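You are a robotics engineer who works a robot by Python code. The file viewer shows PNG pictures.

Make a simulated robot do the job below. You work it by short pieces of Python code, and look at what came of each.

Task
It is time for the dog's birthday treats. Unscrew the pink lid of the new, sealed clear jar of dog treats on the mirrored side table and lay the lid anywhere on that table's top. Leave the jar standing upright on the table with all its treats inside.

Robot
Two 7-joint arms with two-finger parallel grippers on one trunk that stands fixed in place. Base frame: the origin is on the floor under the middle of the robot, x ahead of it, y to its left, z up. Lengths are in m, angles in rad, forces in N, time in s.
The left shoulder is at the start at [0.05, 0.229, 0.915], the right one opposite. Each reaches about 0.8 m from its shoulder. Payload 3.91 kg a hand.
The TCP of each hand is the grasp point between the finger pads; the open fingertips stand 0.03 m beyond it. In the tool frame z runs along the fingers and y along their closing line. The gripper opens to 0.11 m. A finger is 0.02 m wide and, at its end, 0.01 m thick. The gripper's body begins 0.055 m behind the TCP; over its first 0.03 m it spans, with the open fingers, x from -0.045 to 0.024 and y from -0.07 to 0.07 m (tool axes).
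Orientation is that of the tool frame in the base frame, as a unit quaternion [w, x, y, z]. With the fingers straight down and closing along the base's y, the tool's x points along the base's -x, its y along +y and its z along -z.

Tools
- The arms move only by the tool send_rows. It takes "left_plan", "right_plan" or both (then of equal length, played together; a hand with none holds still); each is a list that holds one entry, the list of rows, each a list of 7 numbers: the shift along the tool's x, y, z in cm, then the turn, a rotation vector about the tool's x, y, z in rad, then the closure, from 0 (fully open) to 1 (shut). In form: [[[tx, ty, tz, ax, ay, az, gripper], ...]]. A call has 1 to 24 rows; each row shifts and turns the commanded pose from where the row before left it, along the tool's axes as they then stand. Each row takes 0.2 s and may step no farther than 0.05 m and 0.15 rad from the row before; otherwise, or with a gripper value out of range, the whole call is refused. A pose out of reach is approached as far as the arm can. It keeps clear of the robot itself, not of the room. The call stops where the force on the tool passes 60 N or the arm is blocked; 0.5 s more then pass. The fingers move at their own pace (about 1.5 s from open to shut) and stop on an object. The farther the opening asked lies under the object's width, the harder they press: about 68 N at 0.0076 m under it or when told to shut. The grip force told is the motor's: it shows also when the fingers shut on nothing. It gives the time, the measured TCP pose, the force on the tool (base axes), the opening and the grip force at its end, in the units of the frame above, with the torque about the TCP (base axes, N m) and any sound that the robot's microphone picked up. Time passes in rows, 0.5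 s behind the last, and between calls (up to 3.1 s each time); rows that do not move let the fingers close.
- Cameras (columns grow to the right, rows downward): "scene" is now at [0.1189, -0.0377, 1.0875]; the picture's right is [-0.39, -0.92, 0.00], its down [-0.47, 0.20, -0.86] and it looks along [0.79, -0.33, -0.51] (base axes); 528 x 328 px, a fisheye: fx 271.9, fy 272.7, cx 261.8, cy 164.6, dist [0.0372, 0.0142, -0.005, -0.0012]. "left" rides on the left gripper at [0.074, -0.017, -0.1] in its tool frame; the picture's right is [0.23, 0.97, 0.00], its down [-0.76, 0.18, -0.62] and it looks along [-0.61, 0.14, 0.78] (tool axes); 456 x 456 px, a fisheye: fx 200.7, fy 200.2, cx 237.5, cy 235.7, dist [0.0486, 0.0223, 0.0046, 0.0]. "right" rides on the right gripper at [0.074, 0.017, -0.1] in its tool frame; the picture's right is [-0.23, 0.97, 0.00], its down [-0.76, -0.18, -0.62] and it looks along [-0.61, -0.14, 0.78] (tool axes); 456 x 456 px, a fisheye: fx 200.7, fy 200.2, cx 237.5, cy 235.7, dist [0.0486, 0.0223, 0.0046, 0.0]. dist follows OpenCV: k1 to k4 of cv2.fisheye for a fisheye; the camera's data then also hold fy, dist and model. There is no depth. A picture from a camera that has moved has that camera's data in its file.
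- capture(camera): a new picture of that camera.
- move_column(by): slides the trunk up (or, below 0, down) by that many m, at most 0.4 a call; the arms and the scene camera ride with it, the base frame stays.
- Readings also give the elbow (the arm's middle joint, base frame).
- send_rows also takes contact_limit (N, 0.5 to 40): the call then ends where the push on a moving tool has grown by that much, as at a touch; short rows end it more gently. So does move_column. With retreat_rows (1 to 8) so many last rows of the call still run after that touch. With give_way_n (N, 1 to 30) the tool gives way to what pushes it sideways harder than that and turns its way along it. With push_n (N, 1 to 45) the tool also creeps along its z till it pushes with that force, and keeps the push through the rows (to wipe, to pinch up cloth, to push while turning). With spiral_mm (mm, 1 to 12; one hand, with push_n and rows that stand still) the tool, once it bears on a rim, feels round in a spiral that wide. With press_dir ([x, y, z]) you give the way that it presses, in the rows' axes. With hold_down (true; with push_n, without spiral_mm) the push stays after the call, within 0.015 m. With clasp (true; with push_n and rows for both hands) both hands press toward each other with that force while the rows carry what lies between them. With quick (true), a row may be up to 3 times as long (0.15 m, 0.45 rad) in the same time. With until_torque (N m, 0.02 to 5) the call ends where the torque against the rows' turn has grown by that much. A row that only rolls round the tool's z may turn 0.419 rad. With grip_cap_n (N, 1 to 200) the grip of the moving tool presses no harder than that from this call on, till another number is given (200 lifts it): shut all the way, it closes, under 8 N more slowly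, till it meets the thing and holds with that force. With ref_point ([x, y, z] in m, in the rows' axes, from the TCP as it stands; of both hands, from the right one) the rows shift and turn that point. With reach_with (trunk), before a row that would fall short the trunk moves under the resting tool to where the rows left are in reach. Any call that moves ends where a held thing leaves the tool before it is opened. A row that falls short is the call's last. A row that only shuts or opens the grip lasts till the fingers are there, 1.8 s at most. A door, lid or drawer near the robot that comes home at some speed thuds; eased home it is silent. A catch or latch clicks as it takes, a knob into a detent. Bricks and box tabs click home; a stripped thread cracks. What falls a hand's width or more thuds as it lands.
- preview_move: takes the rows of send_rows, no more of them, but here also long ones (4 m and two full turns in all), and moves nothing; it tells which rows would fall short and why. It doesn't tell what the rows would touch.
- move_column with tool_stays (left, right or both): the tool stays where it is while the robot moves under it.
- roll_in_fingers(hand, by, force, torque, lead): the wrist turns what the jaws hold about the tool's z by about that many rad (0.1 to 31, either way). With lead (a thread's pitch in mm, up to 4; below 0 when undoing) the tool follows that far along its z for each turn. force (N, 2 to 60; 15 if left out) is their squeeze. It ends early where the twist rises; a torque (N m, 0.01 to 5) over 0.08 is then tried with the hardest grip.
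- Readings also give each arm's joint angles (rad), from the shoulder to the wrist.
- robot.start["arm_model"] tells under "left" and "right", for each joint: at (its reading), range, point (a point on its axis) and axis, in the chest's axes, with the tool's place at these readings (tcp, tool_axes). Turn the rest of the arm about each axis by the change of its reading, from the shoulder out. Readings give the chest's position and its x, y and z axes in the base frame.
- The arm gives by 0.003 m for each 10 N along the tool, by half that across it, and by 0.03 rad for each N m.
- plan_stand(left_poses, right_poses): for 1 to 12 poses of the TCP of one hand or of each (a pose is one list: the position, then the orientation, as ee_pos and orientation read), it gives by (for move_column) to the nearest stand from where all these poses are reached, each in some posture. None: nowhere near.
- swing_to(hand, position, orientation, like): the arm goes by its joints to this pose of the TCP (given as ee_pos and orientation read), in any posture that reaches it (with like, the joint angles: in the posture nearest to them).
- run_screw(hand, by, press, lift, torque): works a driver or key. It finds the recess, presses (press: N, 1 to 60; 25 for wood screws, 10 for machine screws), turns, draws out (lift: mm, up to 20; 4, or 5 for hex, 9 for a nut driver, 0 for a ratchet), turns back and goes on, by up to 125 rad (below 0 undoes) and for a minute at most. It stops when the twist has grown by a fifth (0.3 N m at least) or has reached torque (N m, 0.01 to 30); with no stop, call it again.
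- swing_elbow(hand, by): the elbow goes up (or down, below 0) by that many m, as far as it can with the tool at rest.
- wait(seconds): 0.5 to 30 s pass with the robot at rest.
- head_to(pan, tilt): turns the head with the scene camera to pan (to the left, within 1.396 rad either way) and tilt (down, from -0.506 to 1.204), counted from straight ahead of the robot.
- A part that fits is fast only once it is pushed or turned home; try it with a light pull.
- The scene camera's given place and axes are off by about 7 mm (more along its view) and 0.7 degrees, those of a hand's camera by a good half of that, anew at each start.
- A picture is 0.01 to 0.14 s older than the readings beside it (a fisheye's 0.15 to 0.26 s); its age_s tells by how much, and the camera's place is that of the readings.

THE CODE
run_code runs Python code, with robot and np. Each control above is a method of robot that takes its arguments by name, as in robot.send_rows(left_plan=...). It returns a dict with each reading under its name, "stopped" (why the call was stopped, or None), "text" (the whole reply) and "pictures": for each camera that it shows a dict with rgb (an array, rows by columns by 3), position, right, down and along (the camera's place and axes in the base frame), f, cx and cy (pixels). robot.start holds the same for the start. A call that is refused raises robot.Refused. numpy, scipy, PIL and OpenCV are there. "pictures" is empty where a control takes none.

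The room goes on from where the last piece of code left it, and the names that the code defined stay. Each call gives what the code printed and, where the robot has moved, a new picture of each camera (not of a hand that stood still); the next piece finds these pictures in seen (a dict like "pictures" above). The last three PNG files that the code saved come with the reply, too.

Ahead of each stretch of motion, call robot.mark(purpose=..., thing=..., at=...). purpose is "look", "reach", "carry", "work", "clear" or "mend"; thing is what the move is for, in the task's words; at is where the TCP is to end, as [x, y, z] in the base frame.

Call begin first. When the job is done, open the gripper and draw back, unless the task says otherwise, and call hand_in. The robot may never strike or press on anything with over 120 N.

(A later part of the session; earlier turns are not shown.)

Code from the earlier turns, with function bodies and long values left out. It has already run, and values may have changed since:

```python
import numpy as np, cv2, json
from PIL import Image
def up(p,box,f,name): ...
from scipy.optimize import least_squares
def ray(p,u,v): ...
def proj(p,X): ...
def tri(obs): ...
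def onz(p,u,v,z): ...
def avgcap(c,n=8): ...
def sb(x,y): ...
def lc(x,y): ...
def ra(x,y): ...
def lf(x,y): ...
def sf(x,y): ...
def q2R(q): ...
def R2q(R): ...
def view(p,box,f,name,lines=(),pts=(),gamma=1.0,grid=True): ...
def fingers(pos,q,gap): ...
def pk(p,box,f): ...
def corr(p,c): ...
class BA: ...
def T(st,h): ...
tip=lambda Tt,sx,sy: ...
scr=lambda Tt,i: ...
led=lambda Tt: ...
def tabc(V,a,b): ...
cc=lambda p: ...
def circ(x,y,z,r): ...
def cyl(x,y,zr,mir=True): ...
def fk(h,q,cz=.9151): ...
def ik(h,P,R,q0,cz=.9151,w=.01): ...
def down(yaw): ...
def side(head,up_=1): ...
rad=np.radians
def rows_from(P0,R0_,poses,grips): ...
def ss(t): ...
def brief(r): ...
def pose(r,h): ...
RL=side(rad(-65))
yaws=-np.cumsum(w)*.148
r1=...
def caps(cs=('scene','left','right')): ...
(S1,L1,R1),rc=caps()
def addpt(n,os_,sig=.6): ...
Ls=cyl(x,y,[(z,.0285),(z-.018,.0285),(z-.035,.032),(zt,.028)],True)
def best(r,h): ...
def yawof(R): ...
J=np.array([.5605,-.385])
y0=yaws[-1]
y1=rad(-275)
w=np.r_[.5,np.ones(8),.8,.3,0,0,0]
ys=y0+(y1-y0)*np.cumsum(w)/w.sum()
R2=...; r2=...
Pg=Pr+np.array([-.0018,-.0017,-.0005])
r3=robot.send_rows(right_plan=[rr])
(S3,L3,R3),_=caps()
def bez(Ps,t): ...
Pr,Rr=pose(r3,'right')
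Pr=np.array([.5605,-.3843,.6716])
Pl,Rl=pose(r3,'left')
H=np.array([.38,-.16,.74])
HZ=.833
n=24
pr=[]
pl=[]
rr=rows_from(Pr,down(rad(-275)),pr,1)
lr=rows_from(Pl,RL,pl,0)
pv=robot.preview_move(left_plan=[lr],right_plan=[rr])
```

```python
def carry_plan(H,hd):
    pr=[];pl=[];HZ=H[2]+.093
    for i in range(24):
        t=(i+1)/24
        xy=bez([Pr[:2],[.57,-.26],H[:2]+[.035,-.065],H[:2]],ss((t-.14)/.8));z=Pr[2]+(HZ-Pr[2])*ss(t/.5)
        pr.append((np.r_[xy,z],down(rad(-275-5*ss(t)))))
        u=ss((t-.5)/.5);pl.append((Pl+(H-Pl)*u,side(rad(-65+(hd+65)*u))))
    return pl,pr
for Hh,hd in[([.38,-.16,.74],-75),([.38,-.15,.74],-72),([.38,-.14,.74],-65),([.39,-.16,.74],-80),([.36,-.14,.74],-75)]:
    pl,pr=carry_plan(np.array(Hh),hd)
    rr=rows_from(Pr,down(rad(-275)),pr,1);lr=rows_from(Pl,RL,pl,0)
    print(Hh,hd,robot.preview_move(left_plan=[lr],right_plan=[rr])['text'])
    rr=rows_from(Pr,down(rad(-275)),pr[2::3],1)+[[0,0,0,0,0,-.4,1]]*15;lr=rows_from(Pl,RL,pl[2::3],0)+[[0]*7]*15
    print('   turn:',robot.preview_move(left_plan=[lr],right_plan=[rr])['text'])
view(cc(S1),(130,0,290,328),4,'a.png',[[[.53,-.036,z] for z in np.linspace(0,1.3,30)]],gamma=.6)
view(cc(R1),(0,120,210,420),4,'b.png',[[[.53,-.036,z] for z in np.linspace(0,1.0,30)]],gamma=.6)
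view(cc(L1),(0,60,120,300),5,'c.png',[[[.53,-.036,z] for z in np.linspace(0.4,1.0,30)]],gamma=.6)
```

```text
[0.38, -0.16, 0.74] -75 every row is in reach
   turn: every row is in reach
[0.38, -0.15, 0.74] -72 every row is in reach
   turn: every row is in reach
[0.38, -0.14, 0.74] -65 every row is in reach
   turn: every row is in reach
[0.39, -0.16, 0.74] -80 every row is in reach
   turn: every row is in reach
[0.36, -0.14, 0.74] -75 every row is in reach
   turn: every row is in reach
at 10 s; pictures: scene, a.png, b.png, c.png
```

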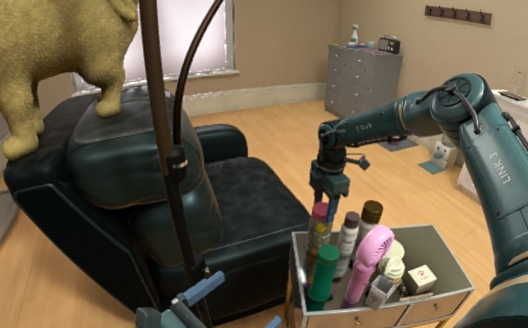

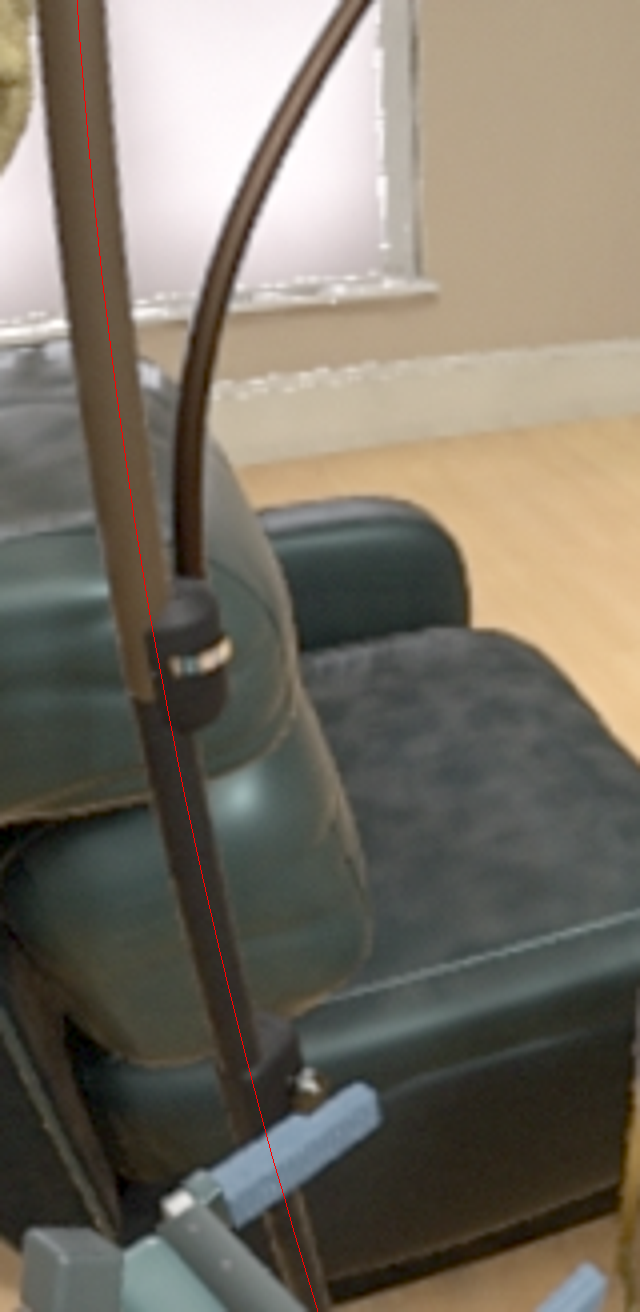

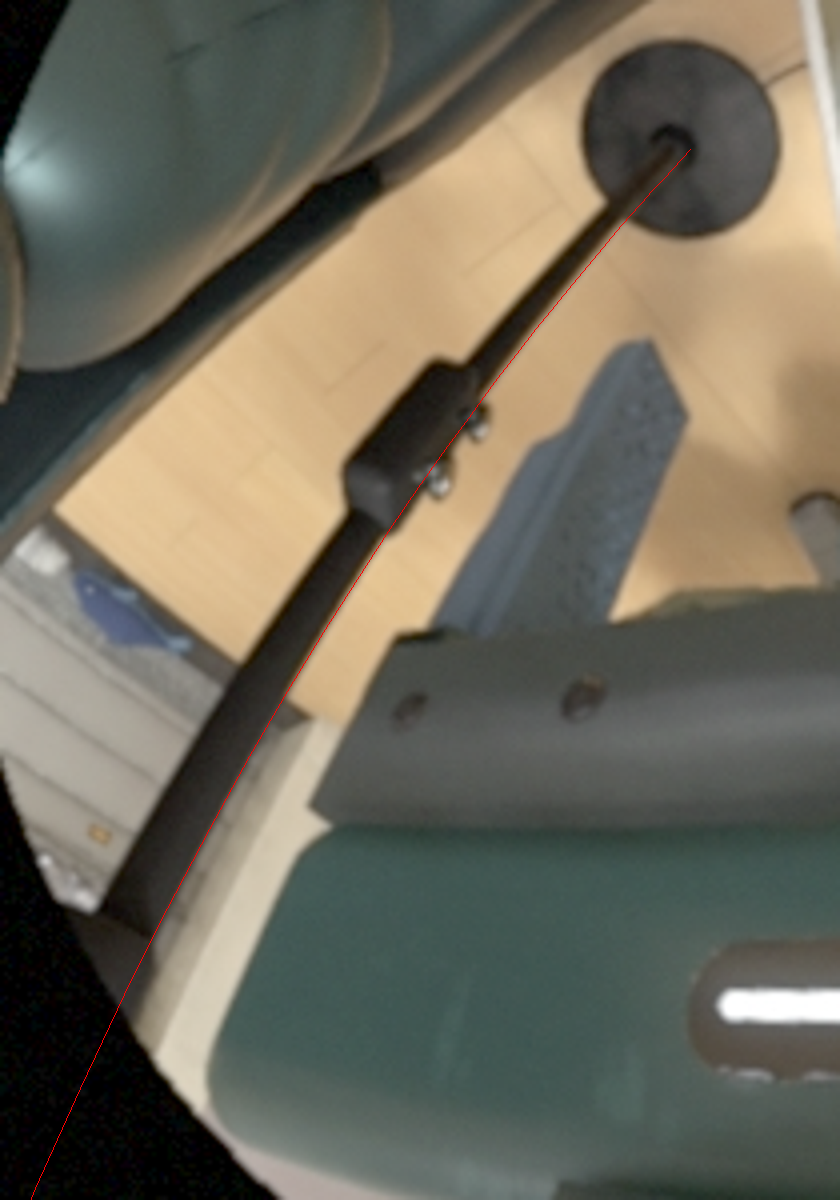

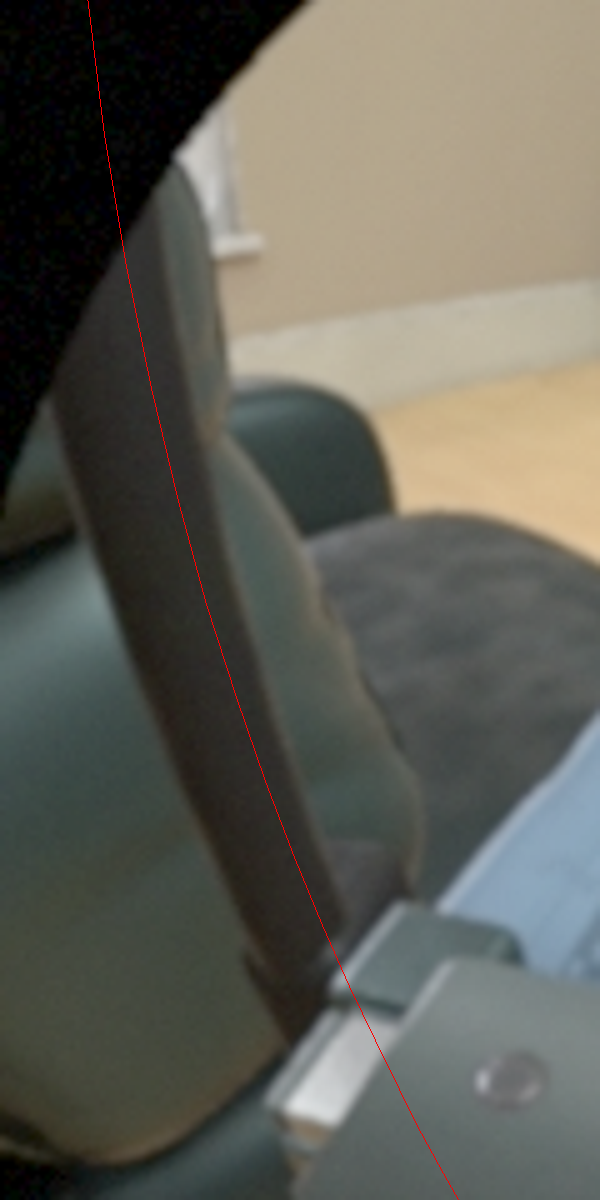

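```python
H=np.array([.375,-.15,.74]);HD=-72
pl,pr=carry_plan(H,HD)
rr=rows_from(Pr,down(rad(-275)),pr,1);lr=rows_from(Pl,RL,pl,0)
print([np.round((l[1].T@(r[0]-l[0]))[1:],3) for l,r in zip(pl,pr)][14:])
pv=robot.preview_move(left_plan=[lr],right_plan=[rr]);print(pv['text'])
if 'every row is in reach' in pv['text']:
    robot.mark(purpose='carry',thing='clear jar of dog treats',at=[.375,-.15,.833])
    r4=robot.send_rows(left_plan=[lr],right_plan=[rr]);brief(r4);print(best(r4,'right'),best(r4,'left'))
    (S4,L4,R4),_=caps()
    x,y,z=r4['right_ee_pos'];z-=.0147
    Ls=cyl(x,y,[(z,.0285),(z-.018,.0285),(z-.078,.033),(z-.147,.028)],False)
    view(cc(R4),(100,60,380,280),4,'a.png',Ls,gamma=.8)
    view(cc(L4),(60,0,400,320),3.5,'b.png',Ls,gamma=.8)
    view(cc(S4),(170,130,350,328),6,'c.png',Ls,gamma=.8)
```

```text
[array([-0.039,  0.153]), array([-0.029,  0.125]), array([-0.02 ,  0.097]), array([-0.013,  0.072]), array([-0.008,  0.05 ]), array([-0.005,  0.031]), array([-0.002,  0.016]), array([-0.001,  0.006]), array([-0.   ,  0.002]), array([0., 0.])]
every row is in reach
t 11.8 stopped stopped in row 8 (right hand): the held thing left the tool; the commanded pose is now the measured one
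left [0.3407, -0.0787, 0.7228] [0.378, 0.598, -0.38, 0.596] F [-0.1, -0.2, 0.1] T [-0.02, -0.01, -0.02] gap 0.1101 0.1 
   q [0.049, 0.302, -0.756, 2.187, 0.819, -0.492, 2.653] elb [0.082, 0.3065, 0.6164]
right [0.5515, -0.3413, 0.7851] [0.002, -0.669, 0.743, 0.0] F [0.0, 0.3, -0.4] T [0.03, -0.01, -0.01] gap 0.0068 0.0 
   q [-0.934, 2.512, 0.59, 1.26, -0.887, 1.257, 1.937] elb [0.2661, -0.4004, 1.0543]
{"left joints allow a turn about the tool's z of": [6.283, -0.175], "right joints allow a turn about the tool's z of": [1.047, -5.061], 'trunk travel left (down, up)': [-0.135, 0.368], 'chest position': [0.0001, -0.0001, 0.9151], 'head pan, tilt': [-0.398, 0.536], 'stopped in row 8 (right hand)': 'the held thing left the tool; the commanded pose is now the measured one'}
(array([ 0.5515, -0.3413,  0.7851]), array([ 0.55130594, -0.34187837,  0.78557423])) (array([ 0.3407, -0.0787,  0.7228]), array([ 0.34116375, -0.07864799,  0.72210353]))
at 12 s; pictures: scene, right, a.png, b.png, c.png
```

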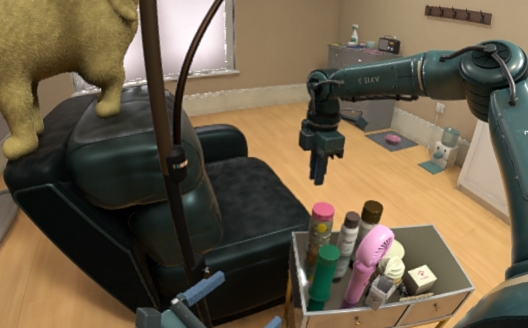

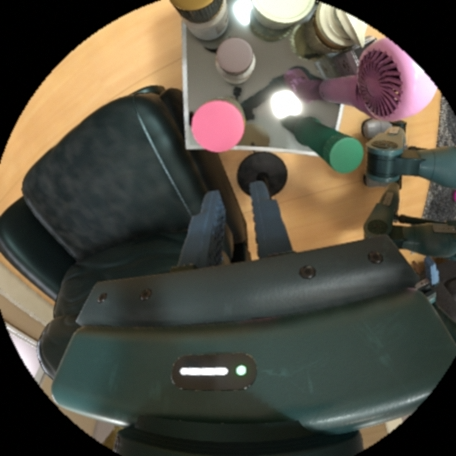

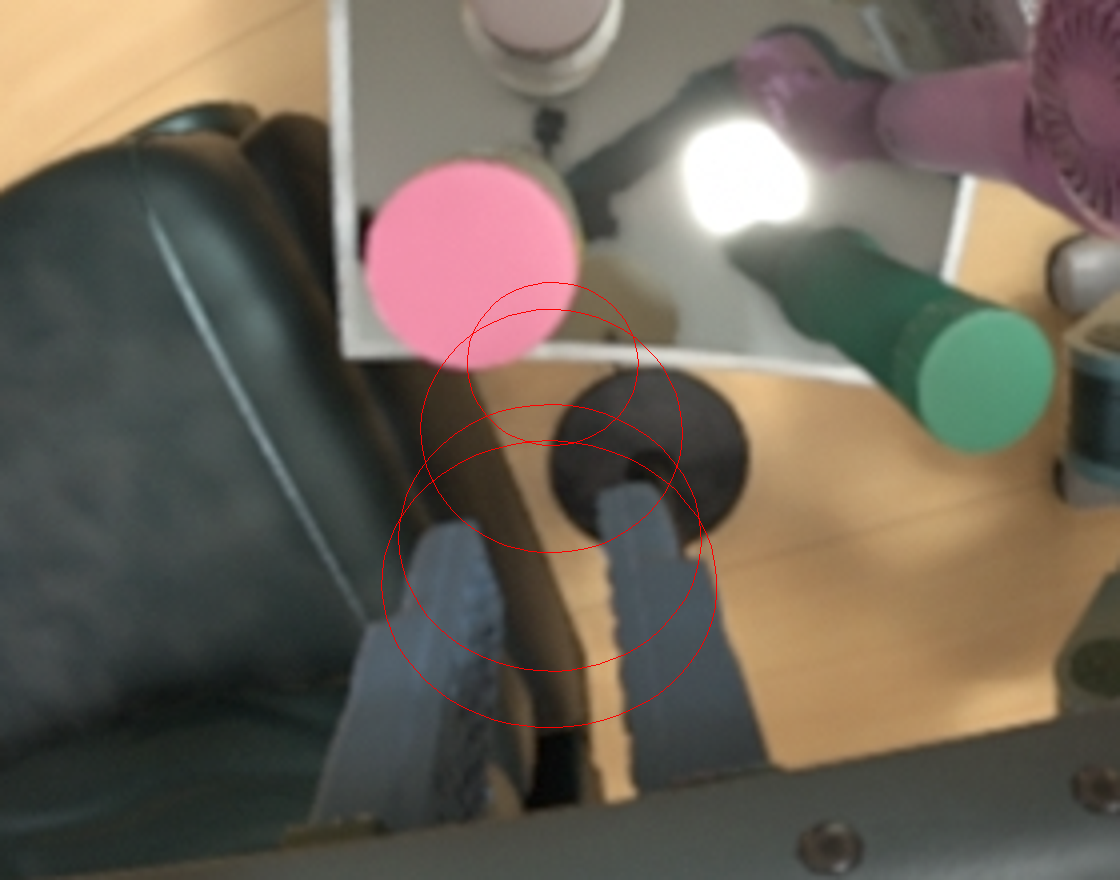

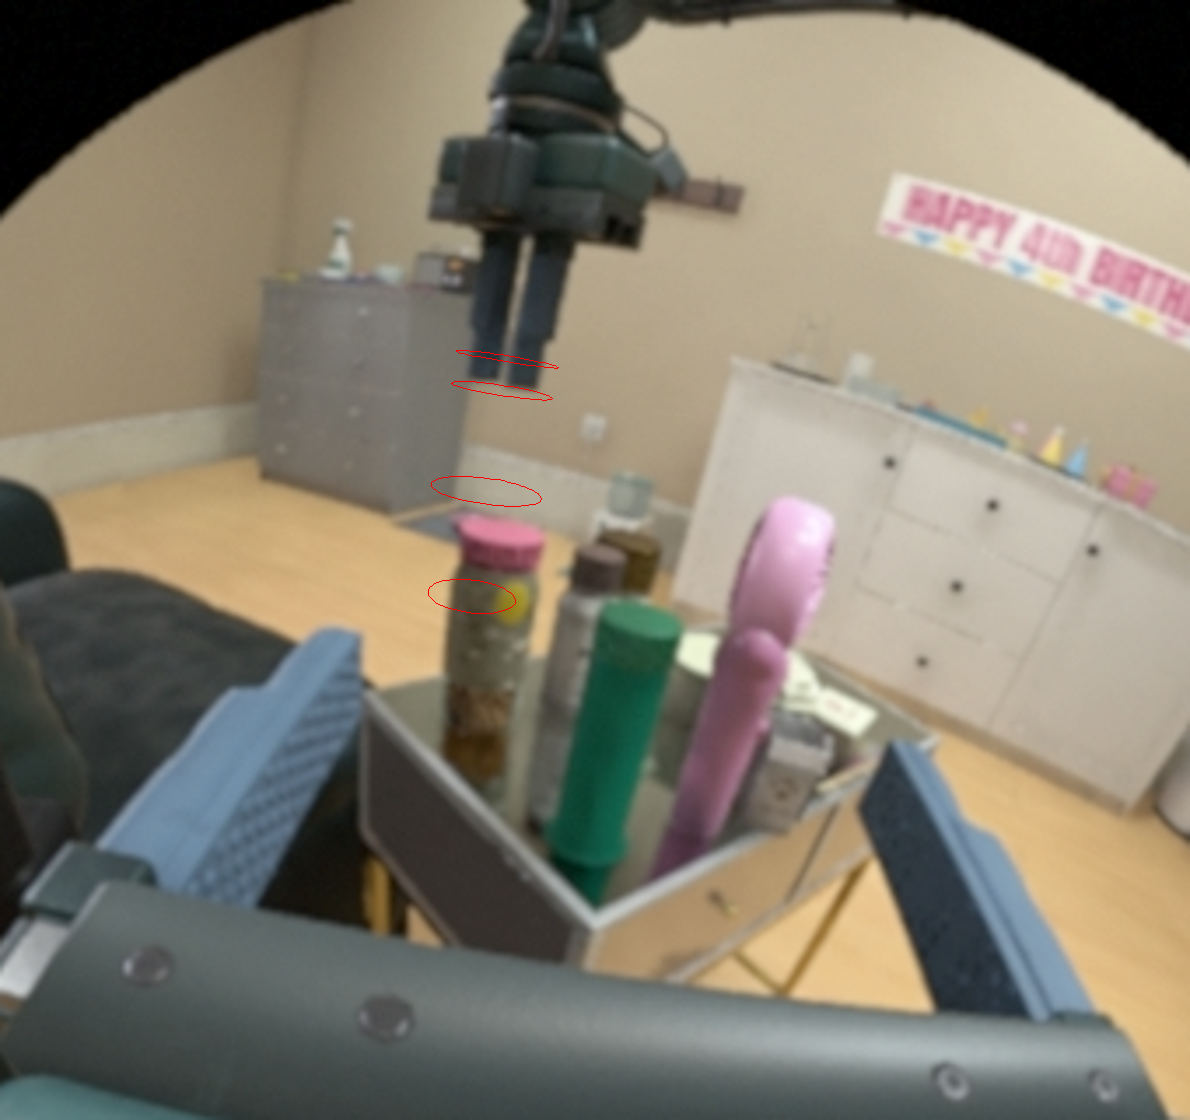

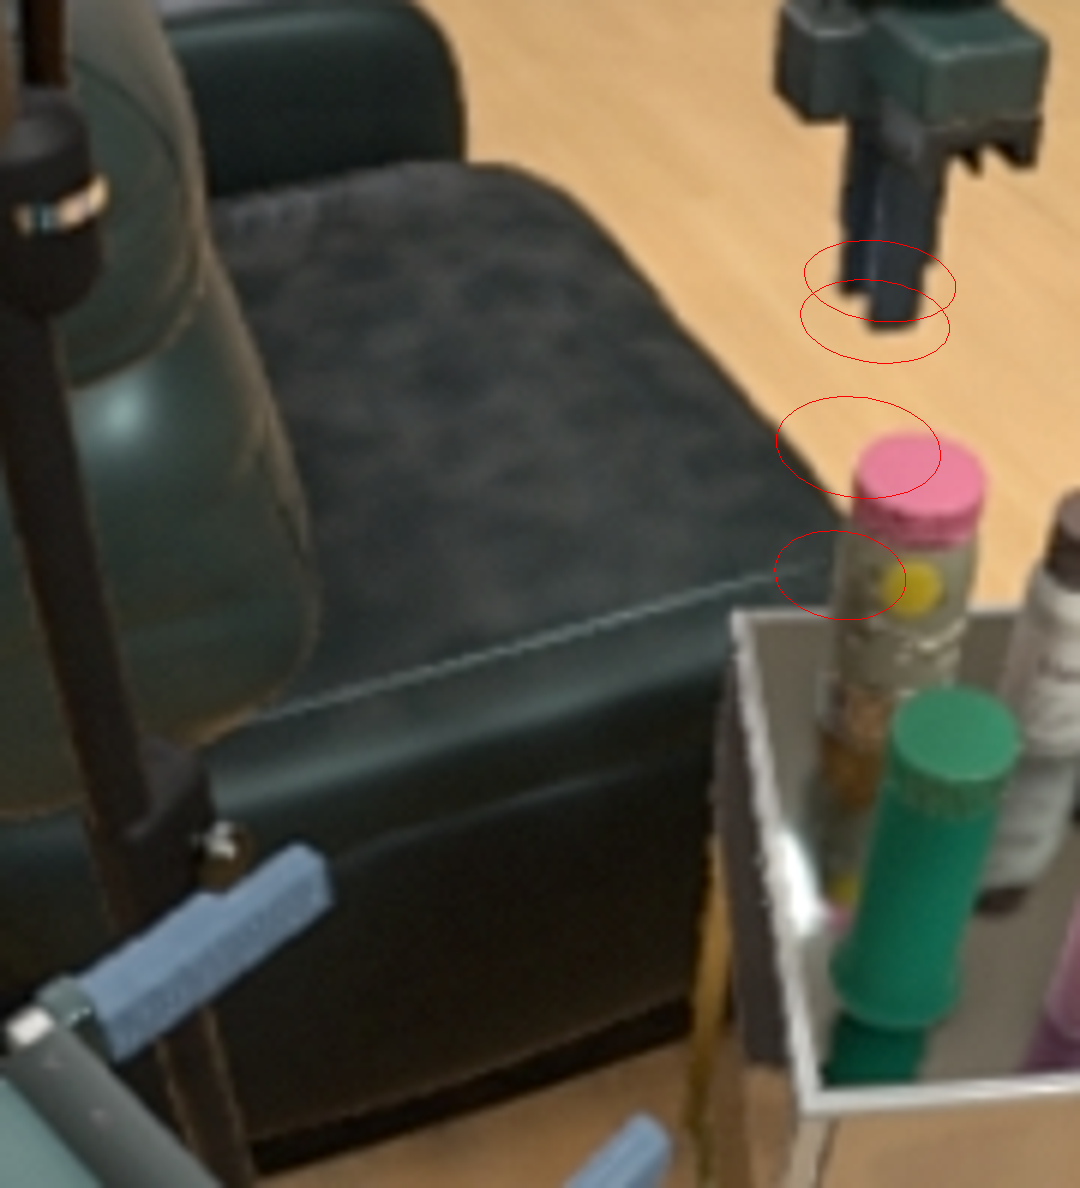

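```python
print(r4['text'])
from scipy.ndimage import map_coordinates
def lid_edge(p,X,r,angs=np.arange(0,360,10),span=.007):
    pc=cc(p);a=p['rgb'].astype(float);m=a[...,0]-a[...,1];out=[]
    for an in rad(angs):
        rs=np.linspace(r-span,r+span,57);uv=proj(pc,np.c_[X[0]+rs*np.cos(an),X[1]+rs*np.sin(an),X[2]+0*rs])
        v=map_coordinates(m,[uv[:,1],uv[:,0]],order=1);th=(v[:6].mean()+v[-6:].mean())/2
        if v[:6].mean()-v[-6:].mean()<40: continue
        out.append(uv[np.argmax(v<th)])
    return np.array(out)
def fitc(p,E,z):
    W=np.array([onz(cc(p),u,v,z)[:2] for u,v in E]);r=least_squares(lambda x:np.hypot(*(W-x[:2]).T)-x[2],[*W.mean(0),.028],loss='soft_l1',f_scale=.0005);return np.round(r.x,4),round(r.fun.std(),4),len(W)
X=[.560,-.384,.657]
for n_,p in dict(R1=R1,R2=R2,R3=R3,R4=R4).items(): print(n_,fitc(p,lid_edge(p,X,.029),.657))
ims=[view(p,(295,195,350,290),8,None,gamma=.8) for p in(S1,S3,S4)]
im=Image.new('RGB',(440*3,760));[im.paste(i,(440*k,0)) for k,i in enumerate(ims)];im.save('a.png')
ims=[view(p,(172,135,227,230),8,None,gamma=.8) for p in(L1,L3,L4)]
im=Image.new('RGB',(440*3,760));[im.paste(i,(440*k,0)) for k,i in enumerate(ims)];im.save('b.png')
view(cc(R2),(150,115,340,250),7,'c.png',gamma=.9)
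```

```text
time: 11.8
left_ee_pos: [0.3407, -0.0787, 0.7228]
left_orientation: [0.378, 0.598, -0.38, 0.596]
left_wrist_force: [-0.1, -0.2, 0.1]
left_ft_torque: [-0.02, -0.01, -0.02]
left_finger_gap: 0.1101
left_grasp_force: 0.1
left_joint angles: [0.049, 0.302, -0.756, 2.187, 0.819, -0.492, 2.653]
left_elbow: [0.082, 0.3065, 0.6164]
right_ee_pos: [0.5515, -0.3413, 0.7851]
right_orientation: [0.002, -0.669, 0.743, 0.0]
right_wrist_force: [0.0, 0.3, -0.4]
right_ft_torque: [0.03, -0.01, -0.01]
right_finger_gap: 0.0068
right_grasp_force: 0.0
right_joint angles: [-0.934, 2.512, 0.59, 1.26, -0.887, 1.257, 1.937]
right_elbow: [0.2661, -0.4004, 1.0543]
left joints allow a turn about the tool's z of: [6.283, -0.175]
right joints allow a turn about the tool's z of: [1.047, -5.061]
trunk travel left (down, up): [-0.135, 0.368]
chest position: [0.0001, -0.0001, 0.9151]
chest axes: [[1.0, 0.0, 0.0], [0.0, 1.0, 0.0], [0.0, 0.0, 1.0]]
head pan, tilt: [-0.398, 0.536]
stopped in row 8 (right hand): the held thing left the tool; the commanded pose is now the measured one
R1 (array([ 0.5595, -0.3853,  0.0294]), np.float64(0.0005), 36)
R2 (array([ 0.5595, -0.3842,  0.0303]), np.float64(0.0013), 31)
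R3 (array([ 0.5598, -0.3848,  0.0303]), np.float64(0.0014), 31)
R4 (array([ 0.5601, -0.3843,  0.0291]), np.float64(0.0003), 36)
at 12 s; pictures: a.png, b.png, c.png
```

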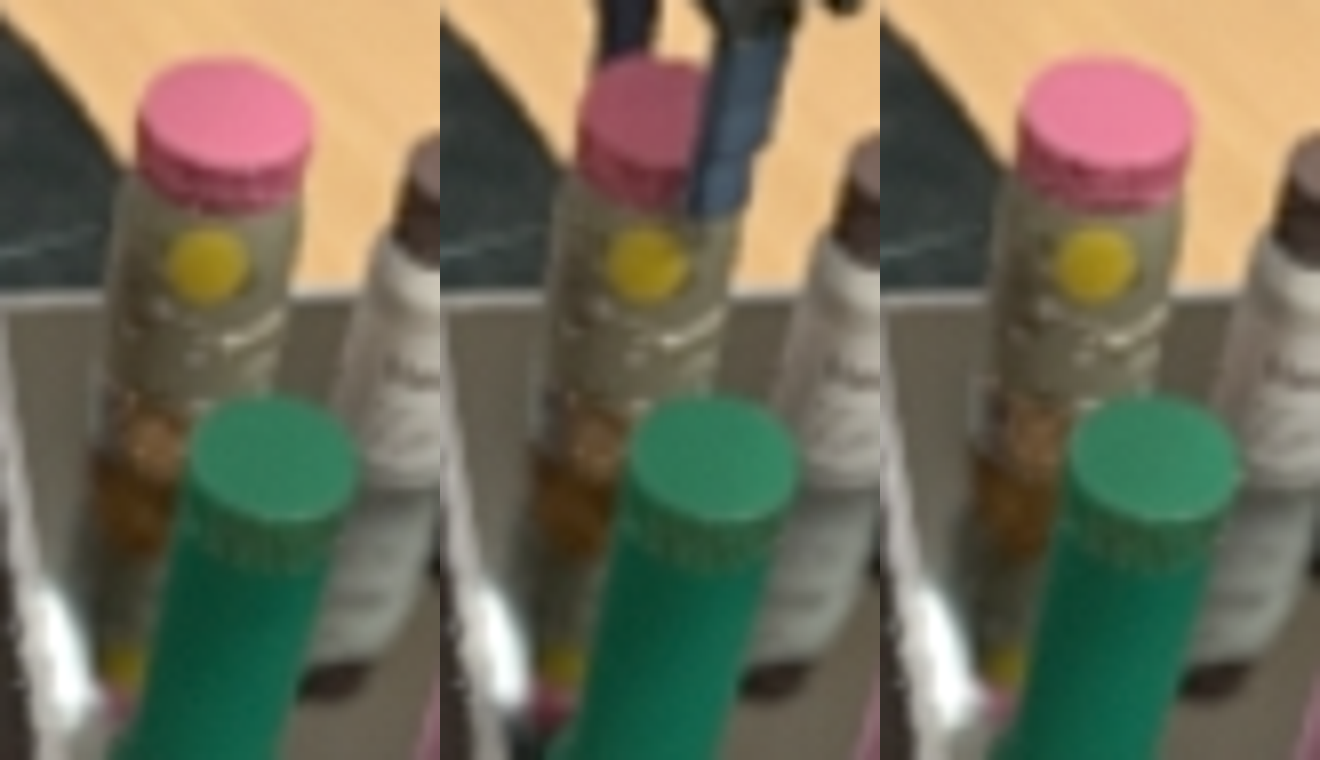

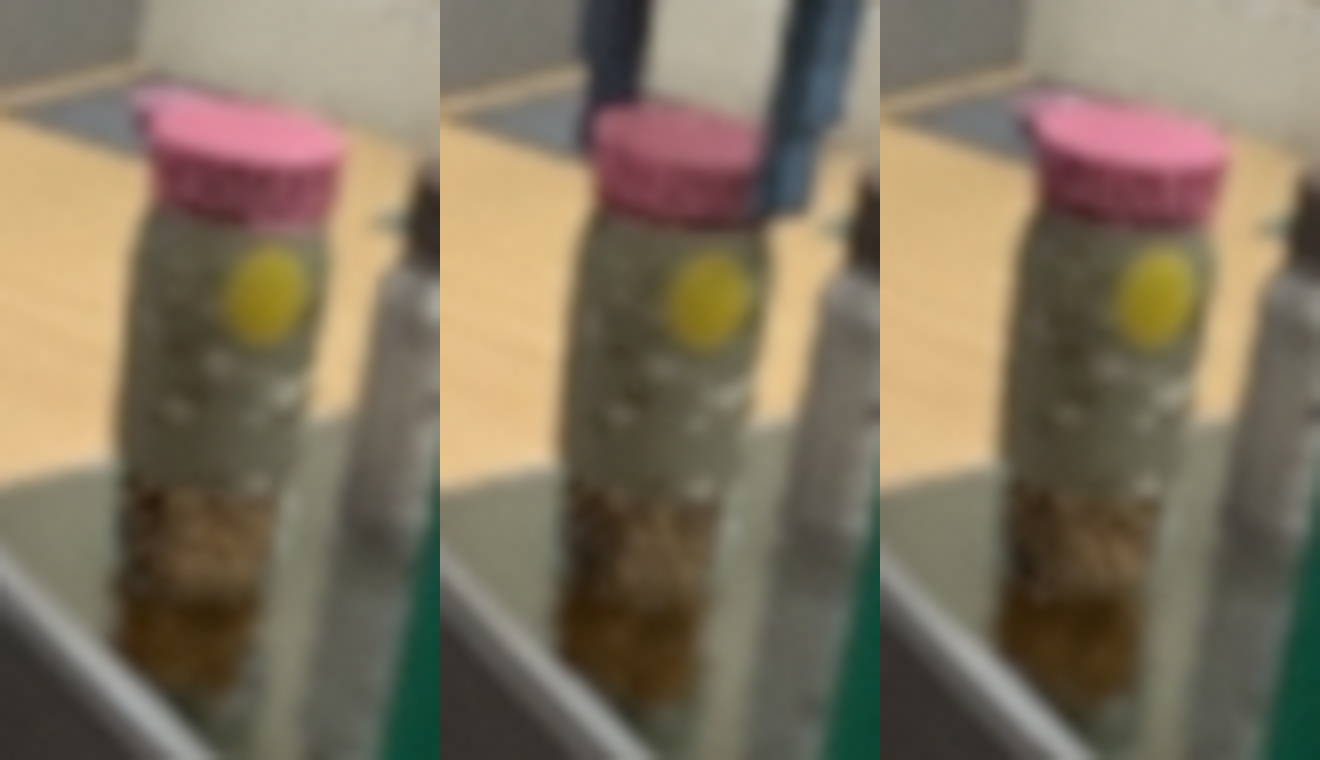

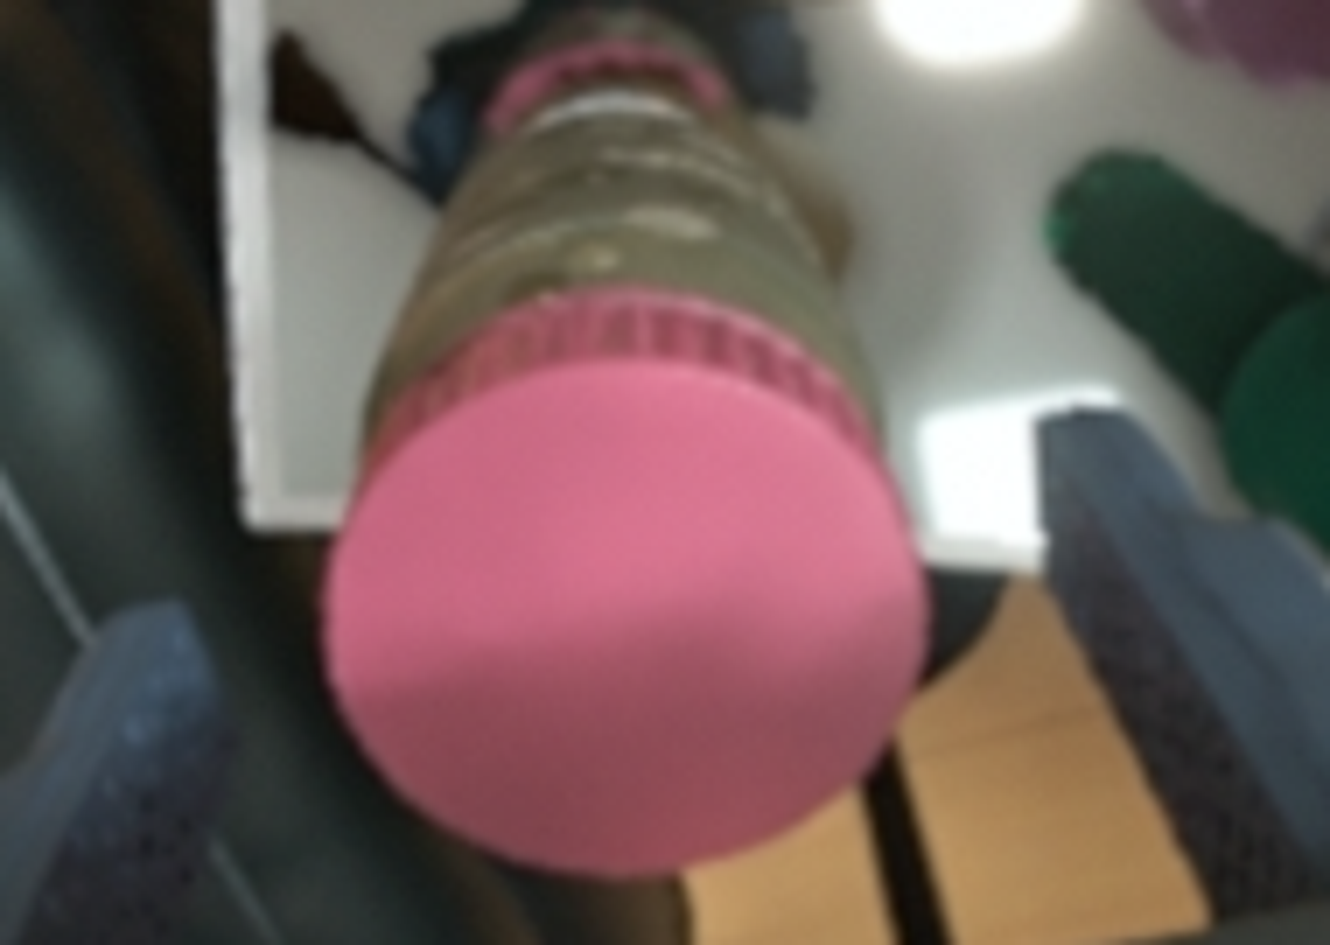

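```python
Pr,Rr=pose(r4,'right');Pr=np.array([.5514,-.3416,.7853]);J=np.array([.5598,-.3847]);n=14
y0=yawof(Rr);print(np.degrees(y0))
pr=[(np.r_[Pr[:2]+(J-Pr[:2])*ss(t/.6),Pr[2]+(.669-Pr[2])*ss(t)],down(y0)) for t in np.arange(1,n+1)/n]
rr=rows_from(Pr,Rr,pr,.2)
pv=robot.preview_move(right_plan=[rr]);print(pv['text'])
if 'every row is in reach' in pv['text']:
    robot.mark(purpose='mend',thing='pink lid of the clear jar of dog treats',at=[.5598,-.3847,.669])
    r5=robot.send_rows(right_plan=[rr]);brief(r5);print(best(r5,'right'))
    (S5,L5,R5),_=caps()
    F=fingers(r5['right_ee_pos'],r5['right_orientation'],r5['right_finger_gap']+.002)
    x,y,z=r5['right_ee_pos'];Ls=cyl(x,y,[(.657,.029),(.639,.029)],False)
    view(cc(R5),(100,110,380,300),4,'a.png',Ls[:2]+F,gamma=.7)
    view(cc(L5),(160,115,250,215),11,'b.png',gamma=.7)
    view(cc(S5),(285,170,365,260),12,'c.png',gamma=.7)
```

```text
84.00021056320792
every row is in reach
t 15.0 stopped None
left [0.3407, -0.0788, 0.7229] [0.378, 0.598, -0.381, 0.596] F [-0.5, -0.8, 0.1] T [-0.01, 0.0, 0.02] gap 0.1101 0.0 
   q [0.049, 0.302, -0.756, 2.185, 0.82, -0.489, 2.651] elb [0.082, 0.3065, 0.6164]
right [0.561, -0.3861, 0.6689] [0.002, -0.669, 0.743, 0.0] F [-0.1, -0.8, -0.3] T [-0.03, -0.02, 0.0] gap 0.0881 0.1 
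   q [-1.166, 2.532, 0.466, 1.129, -0.794, 1.028, 1.777] elb [0.2957, -0.3989, 1.0008]
{"right joints allow a turn about the tool's z of": [1.222, -4.712], 'trunk travel left (down, up)': [-0.135, 0.368], 'chest position': [-0.0007, 0.0008, 0.9149], 'head pan, tilt': [-0.398, 0.536]}
(array([ 0.561 , -0.3861,  0.6689]), array([ 0.56096853, -0.38544025,  0.66877294]))
at 15 s; pictures: scene, right, left, a.png, b.png, c.png
```

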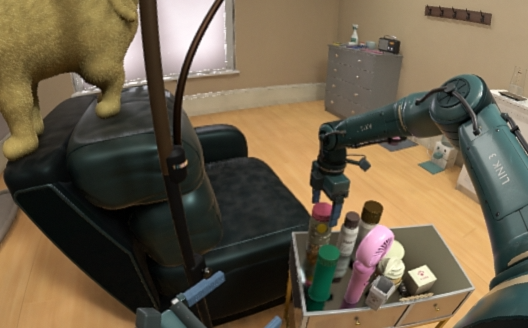

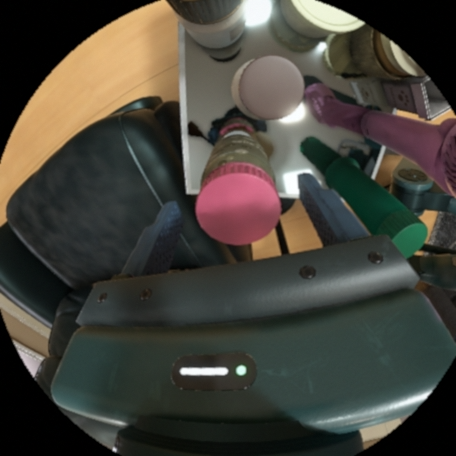

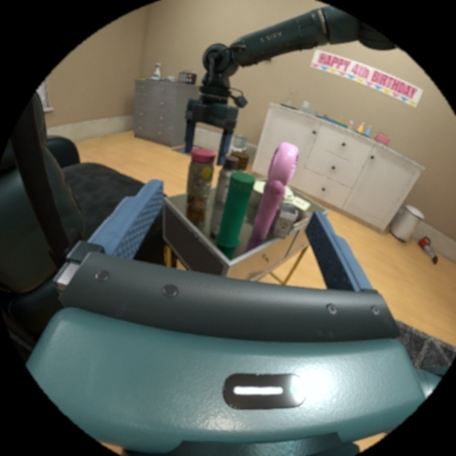

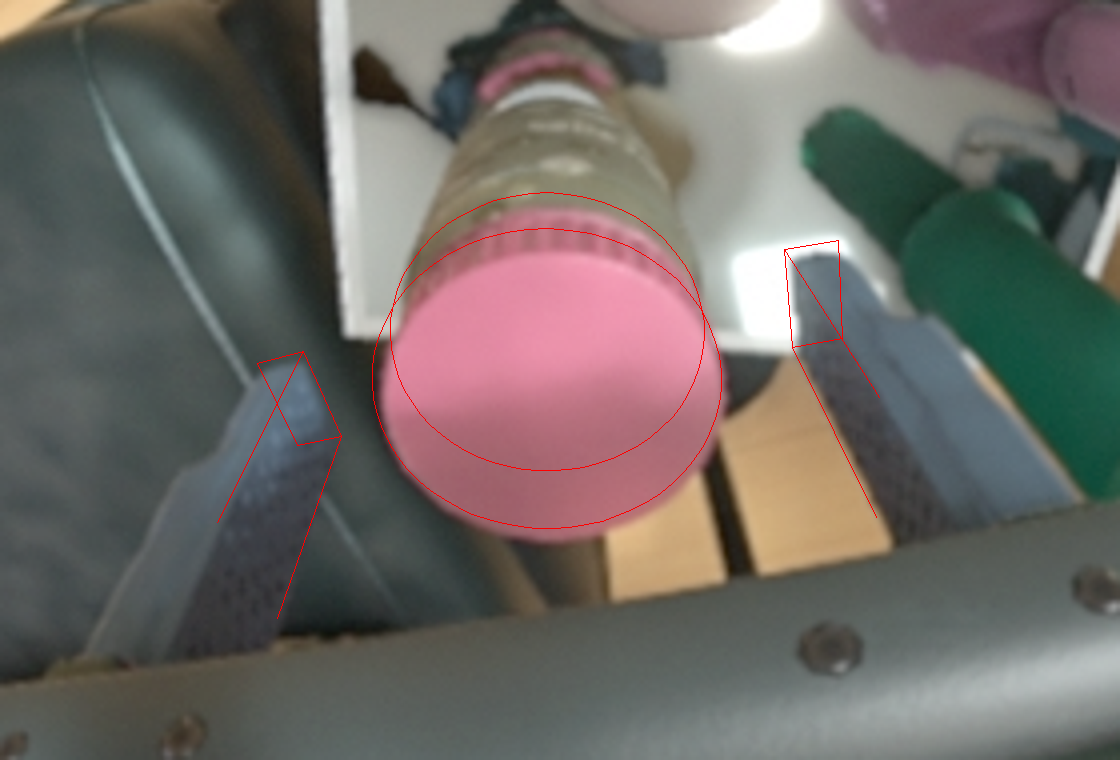

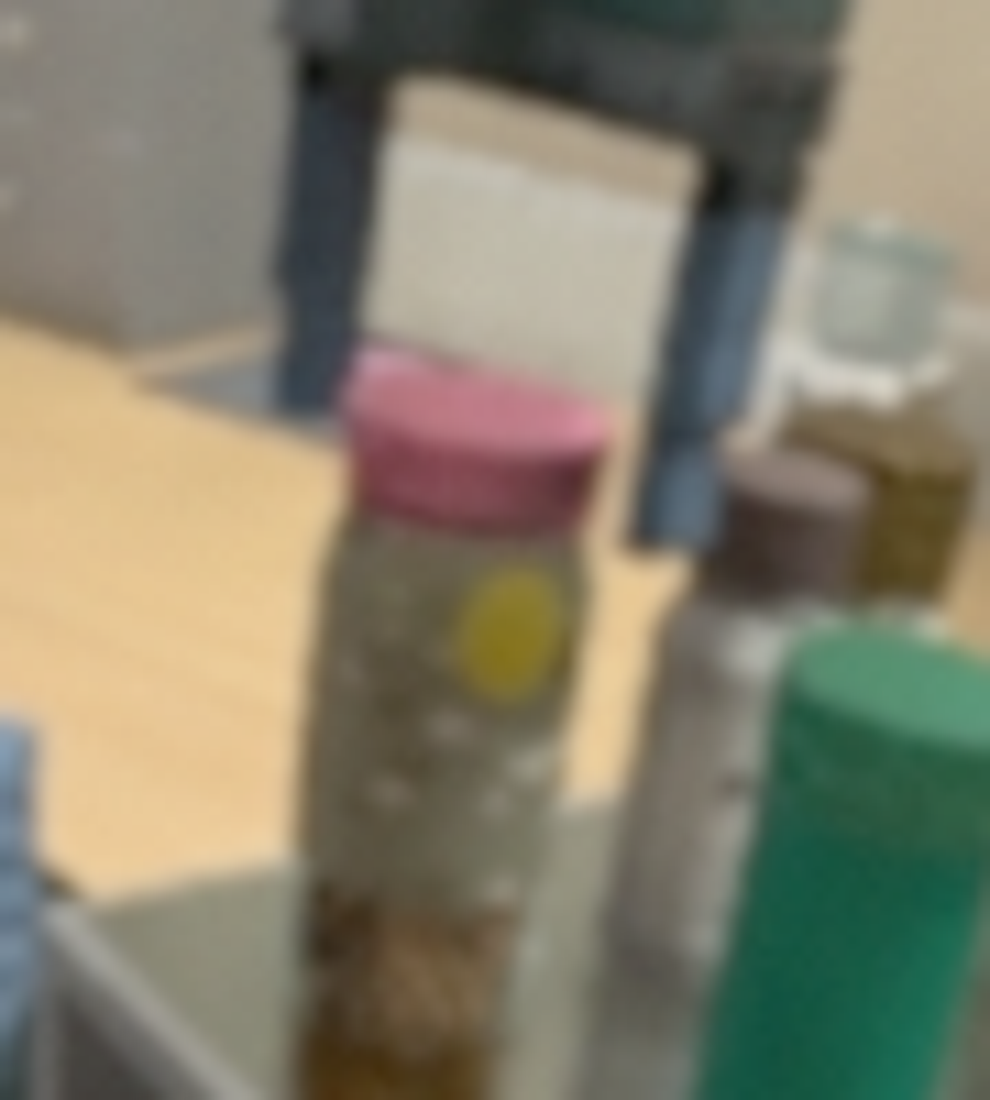

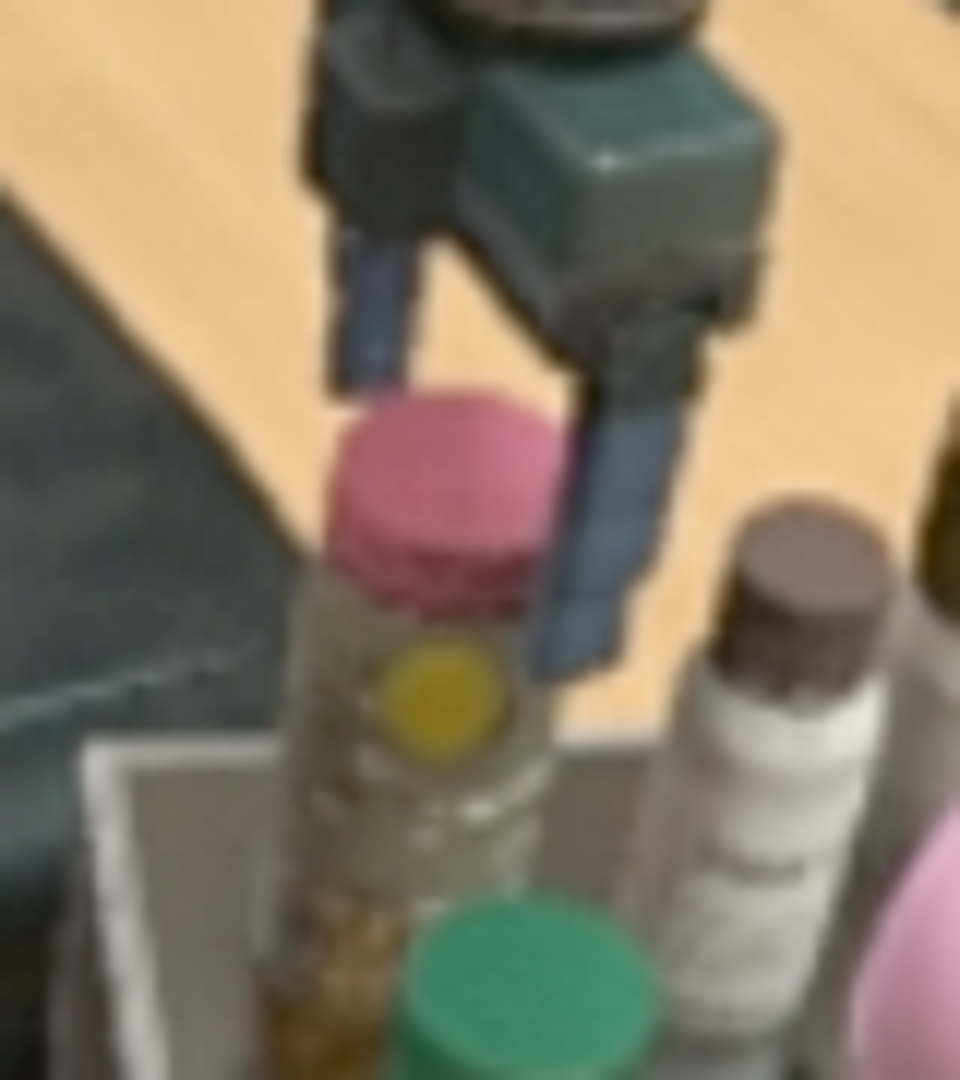

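```python
Pr,Rr=pose(r5,'right')
Pg=Pr+np.array([-.0012,.0013,-.0003])
rr=rows_from(Pr,Rr,[(Pg,Rr),(Pg,Rr)],[.3,1]);rr[1][:6]=[0]*6
r6=robot.send_rows(right_plan=[rr]);brief(r6)
(S6,L6,R6),_=caps()
if r6['stopped'] is None and .053<r6['right_finger_gap']<.06:
    robot.mark(purpose='carry',thing='clear jar of dog treats',at=[.375,-.15,.83])
    r7=robot.send_rows(right_plan=[[[0,0,-d,0,0,0,1] for d in(.1,.2,.3,.3,.1,0,0,0)]]);brief(r7)
    (S7,L7,R7),_=caps()
    def strip(ps,box,f,name,**k):
        ims=[view(p,box,f,None,**k) for p in ps];w=ims[0].width
        im=Image.new('RGB',(w*len(ims),ims[0].height));[im.paste(i,(w*j,0)) for j,i in enumerate(ims)];im.save(name)
    strip((R6,R7),(160,110,320,270),4.5,'a.png',gamma=.8)
    strip((L6,L7),(165,120,235,235),8,'b.png',gamma=.8)
    strip((S6,S7),(290,180,360,290),8,'c.png',gamma=.8)
```

```text
t 16.3 stopped None
left [0.3407, -0.0787, 0.7229] [0.378, 0.598, -0.38, 0.596] F [-0.4, -0.2, 0.1] T [0.02, 0.0, -0.02] gap 0.1101 0.2 
   q [0.049, 0.302, -0.756, 2.185, 0.82, -0.489, 2.651] elb [0.082, 0.3065, 0.6164]
right [0.5583, -0.3827, 0.6689] [0.002, -0.669, 0.743, 0.0] F [-0.3, 0.3, 0.4] T [0.02, 0.01, 0.01] gap 0.0548 67.5 
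   q [-1.157, 2.531, 0.461, 1.148, -0.798, 1.021, 1.787] elb [0.2944, -0.4016, 1.0033]
{"right joints allow a turn about the tool's z of": [1.222, -4.712], 'trunk travel left (down, up)': [-0.135, 0.368], 'chest position': [-0.0007, 0.0008, 0.9148], 'head pan, tilt': [-0.398, 0.536]}
t 18.0 stopped None
left [0.3408, -0.0788, 0.7229] [0.379, 0.597, -0.38, 0.596] F [-0.3, 0.9, 0.0] T [-0.02, 0.0, 0.0] gap 0.1101 0.1 
   q [0.049, 0.302, -0.756, 2.185, 0.82, -0.49, 2.651] elb [0.082, 0.3065, 0.6164]
right [0.558, -0.3846, 0.6782] [0.002, -0.669, 0.743, 0.0] F [0.4, -0.6, -1.2] T [-0.05, -0.03, -0.02] gap 0.0548 68.0 
   q [-1.134, 2.527, 0.456, 1.155, -0.798, 1.035, 1.787] elb [0.2909, -0.3976, 1.009]
{"right joints allow a turn about the tool's z of": [1.222, -4.712], 'trunk travel left (down, up)': [-0.135, 0.368], 'chest position': [-0.0006, 0.0007, 0.9148], 'head pan, tilt': [-0.398, 0.536]}
at 18 s; pictures: scene, right, a.png, b.png, c.png
```

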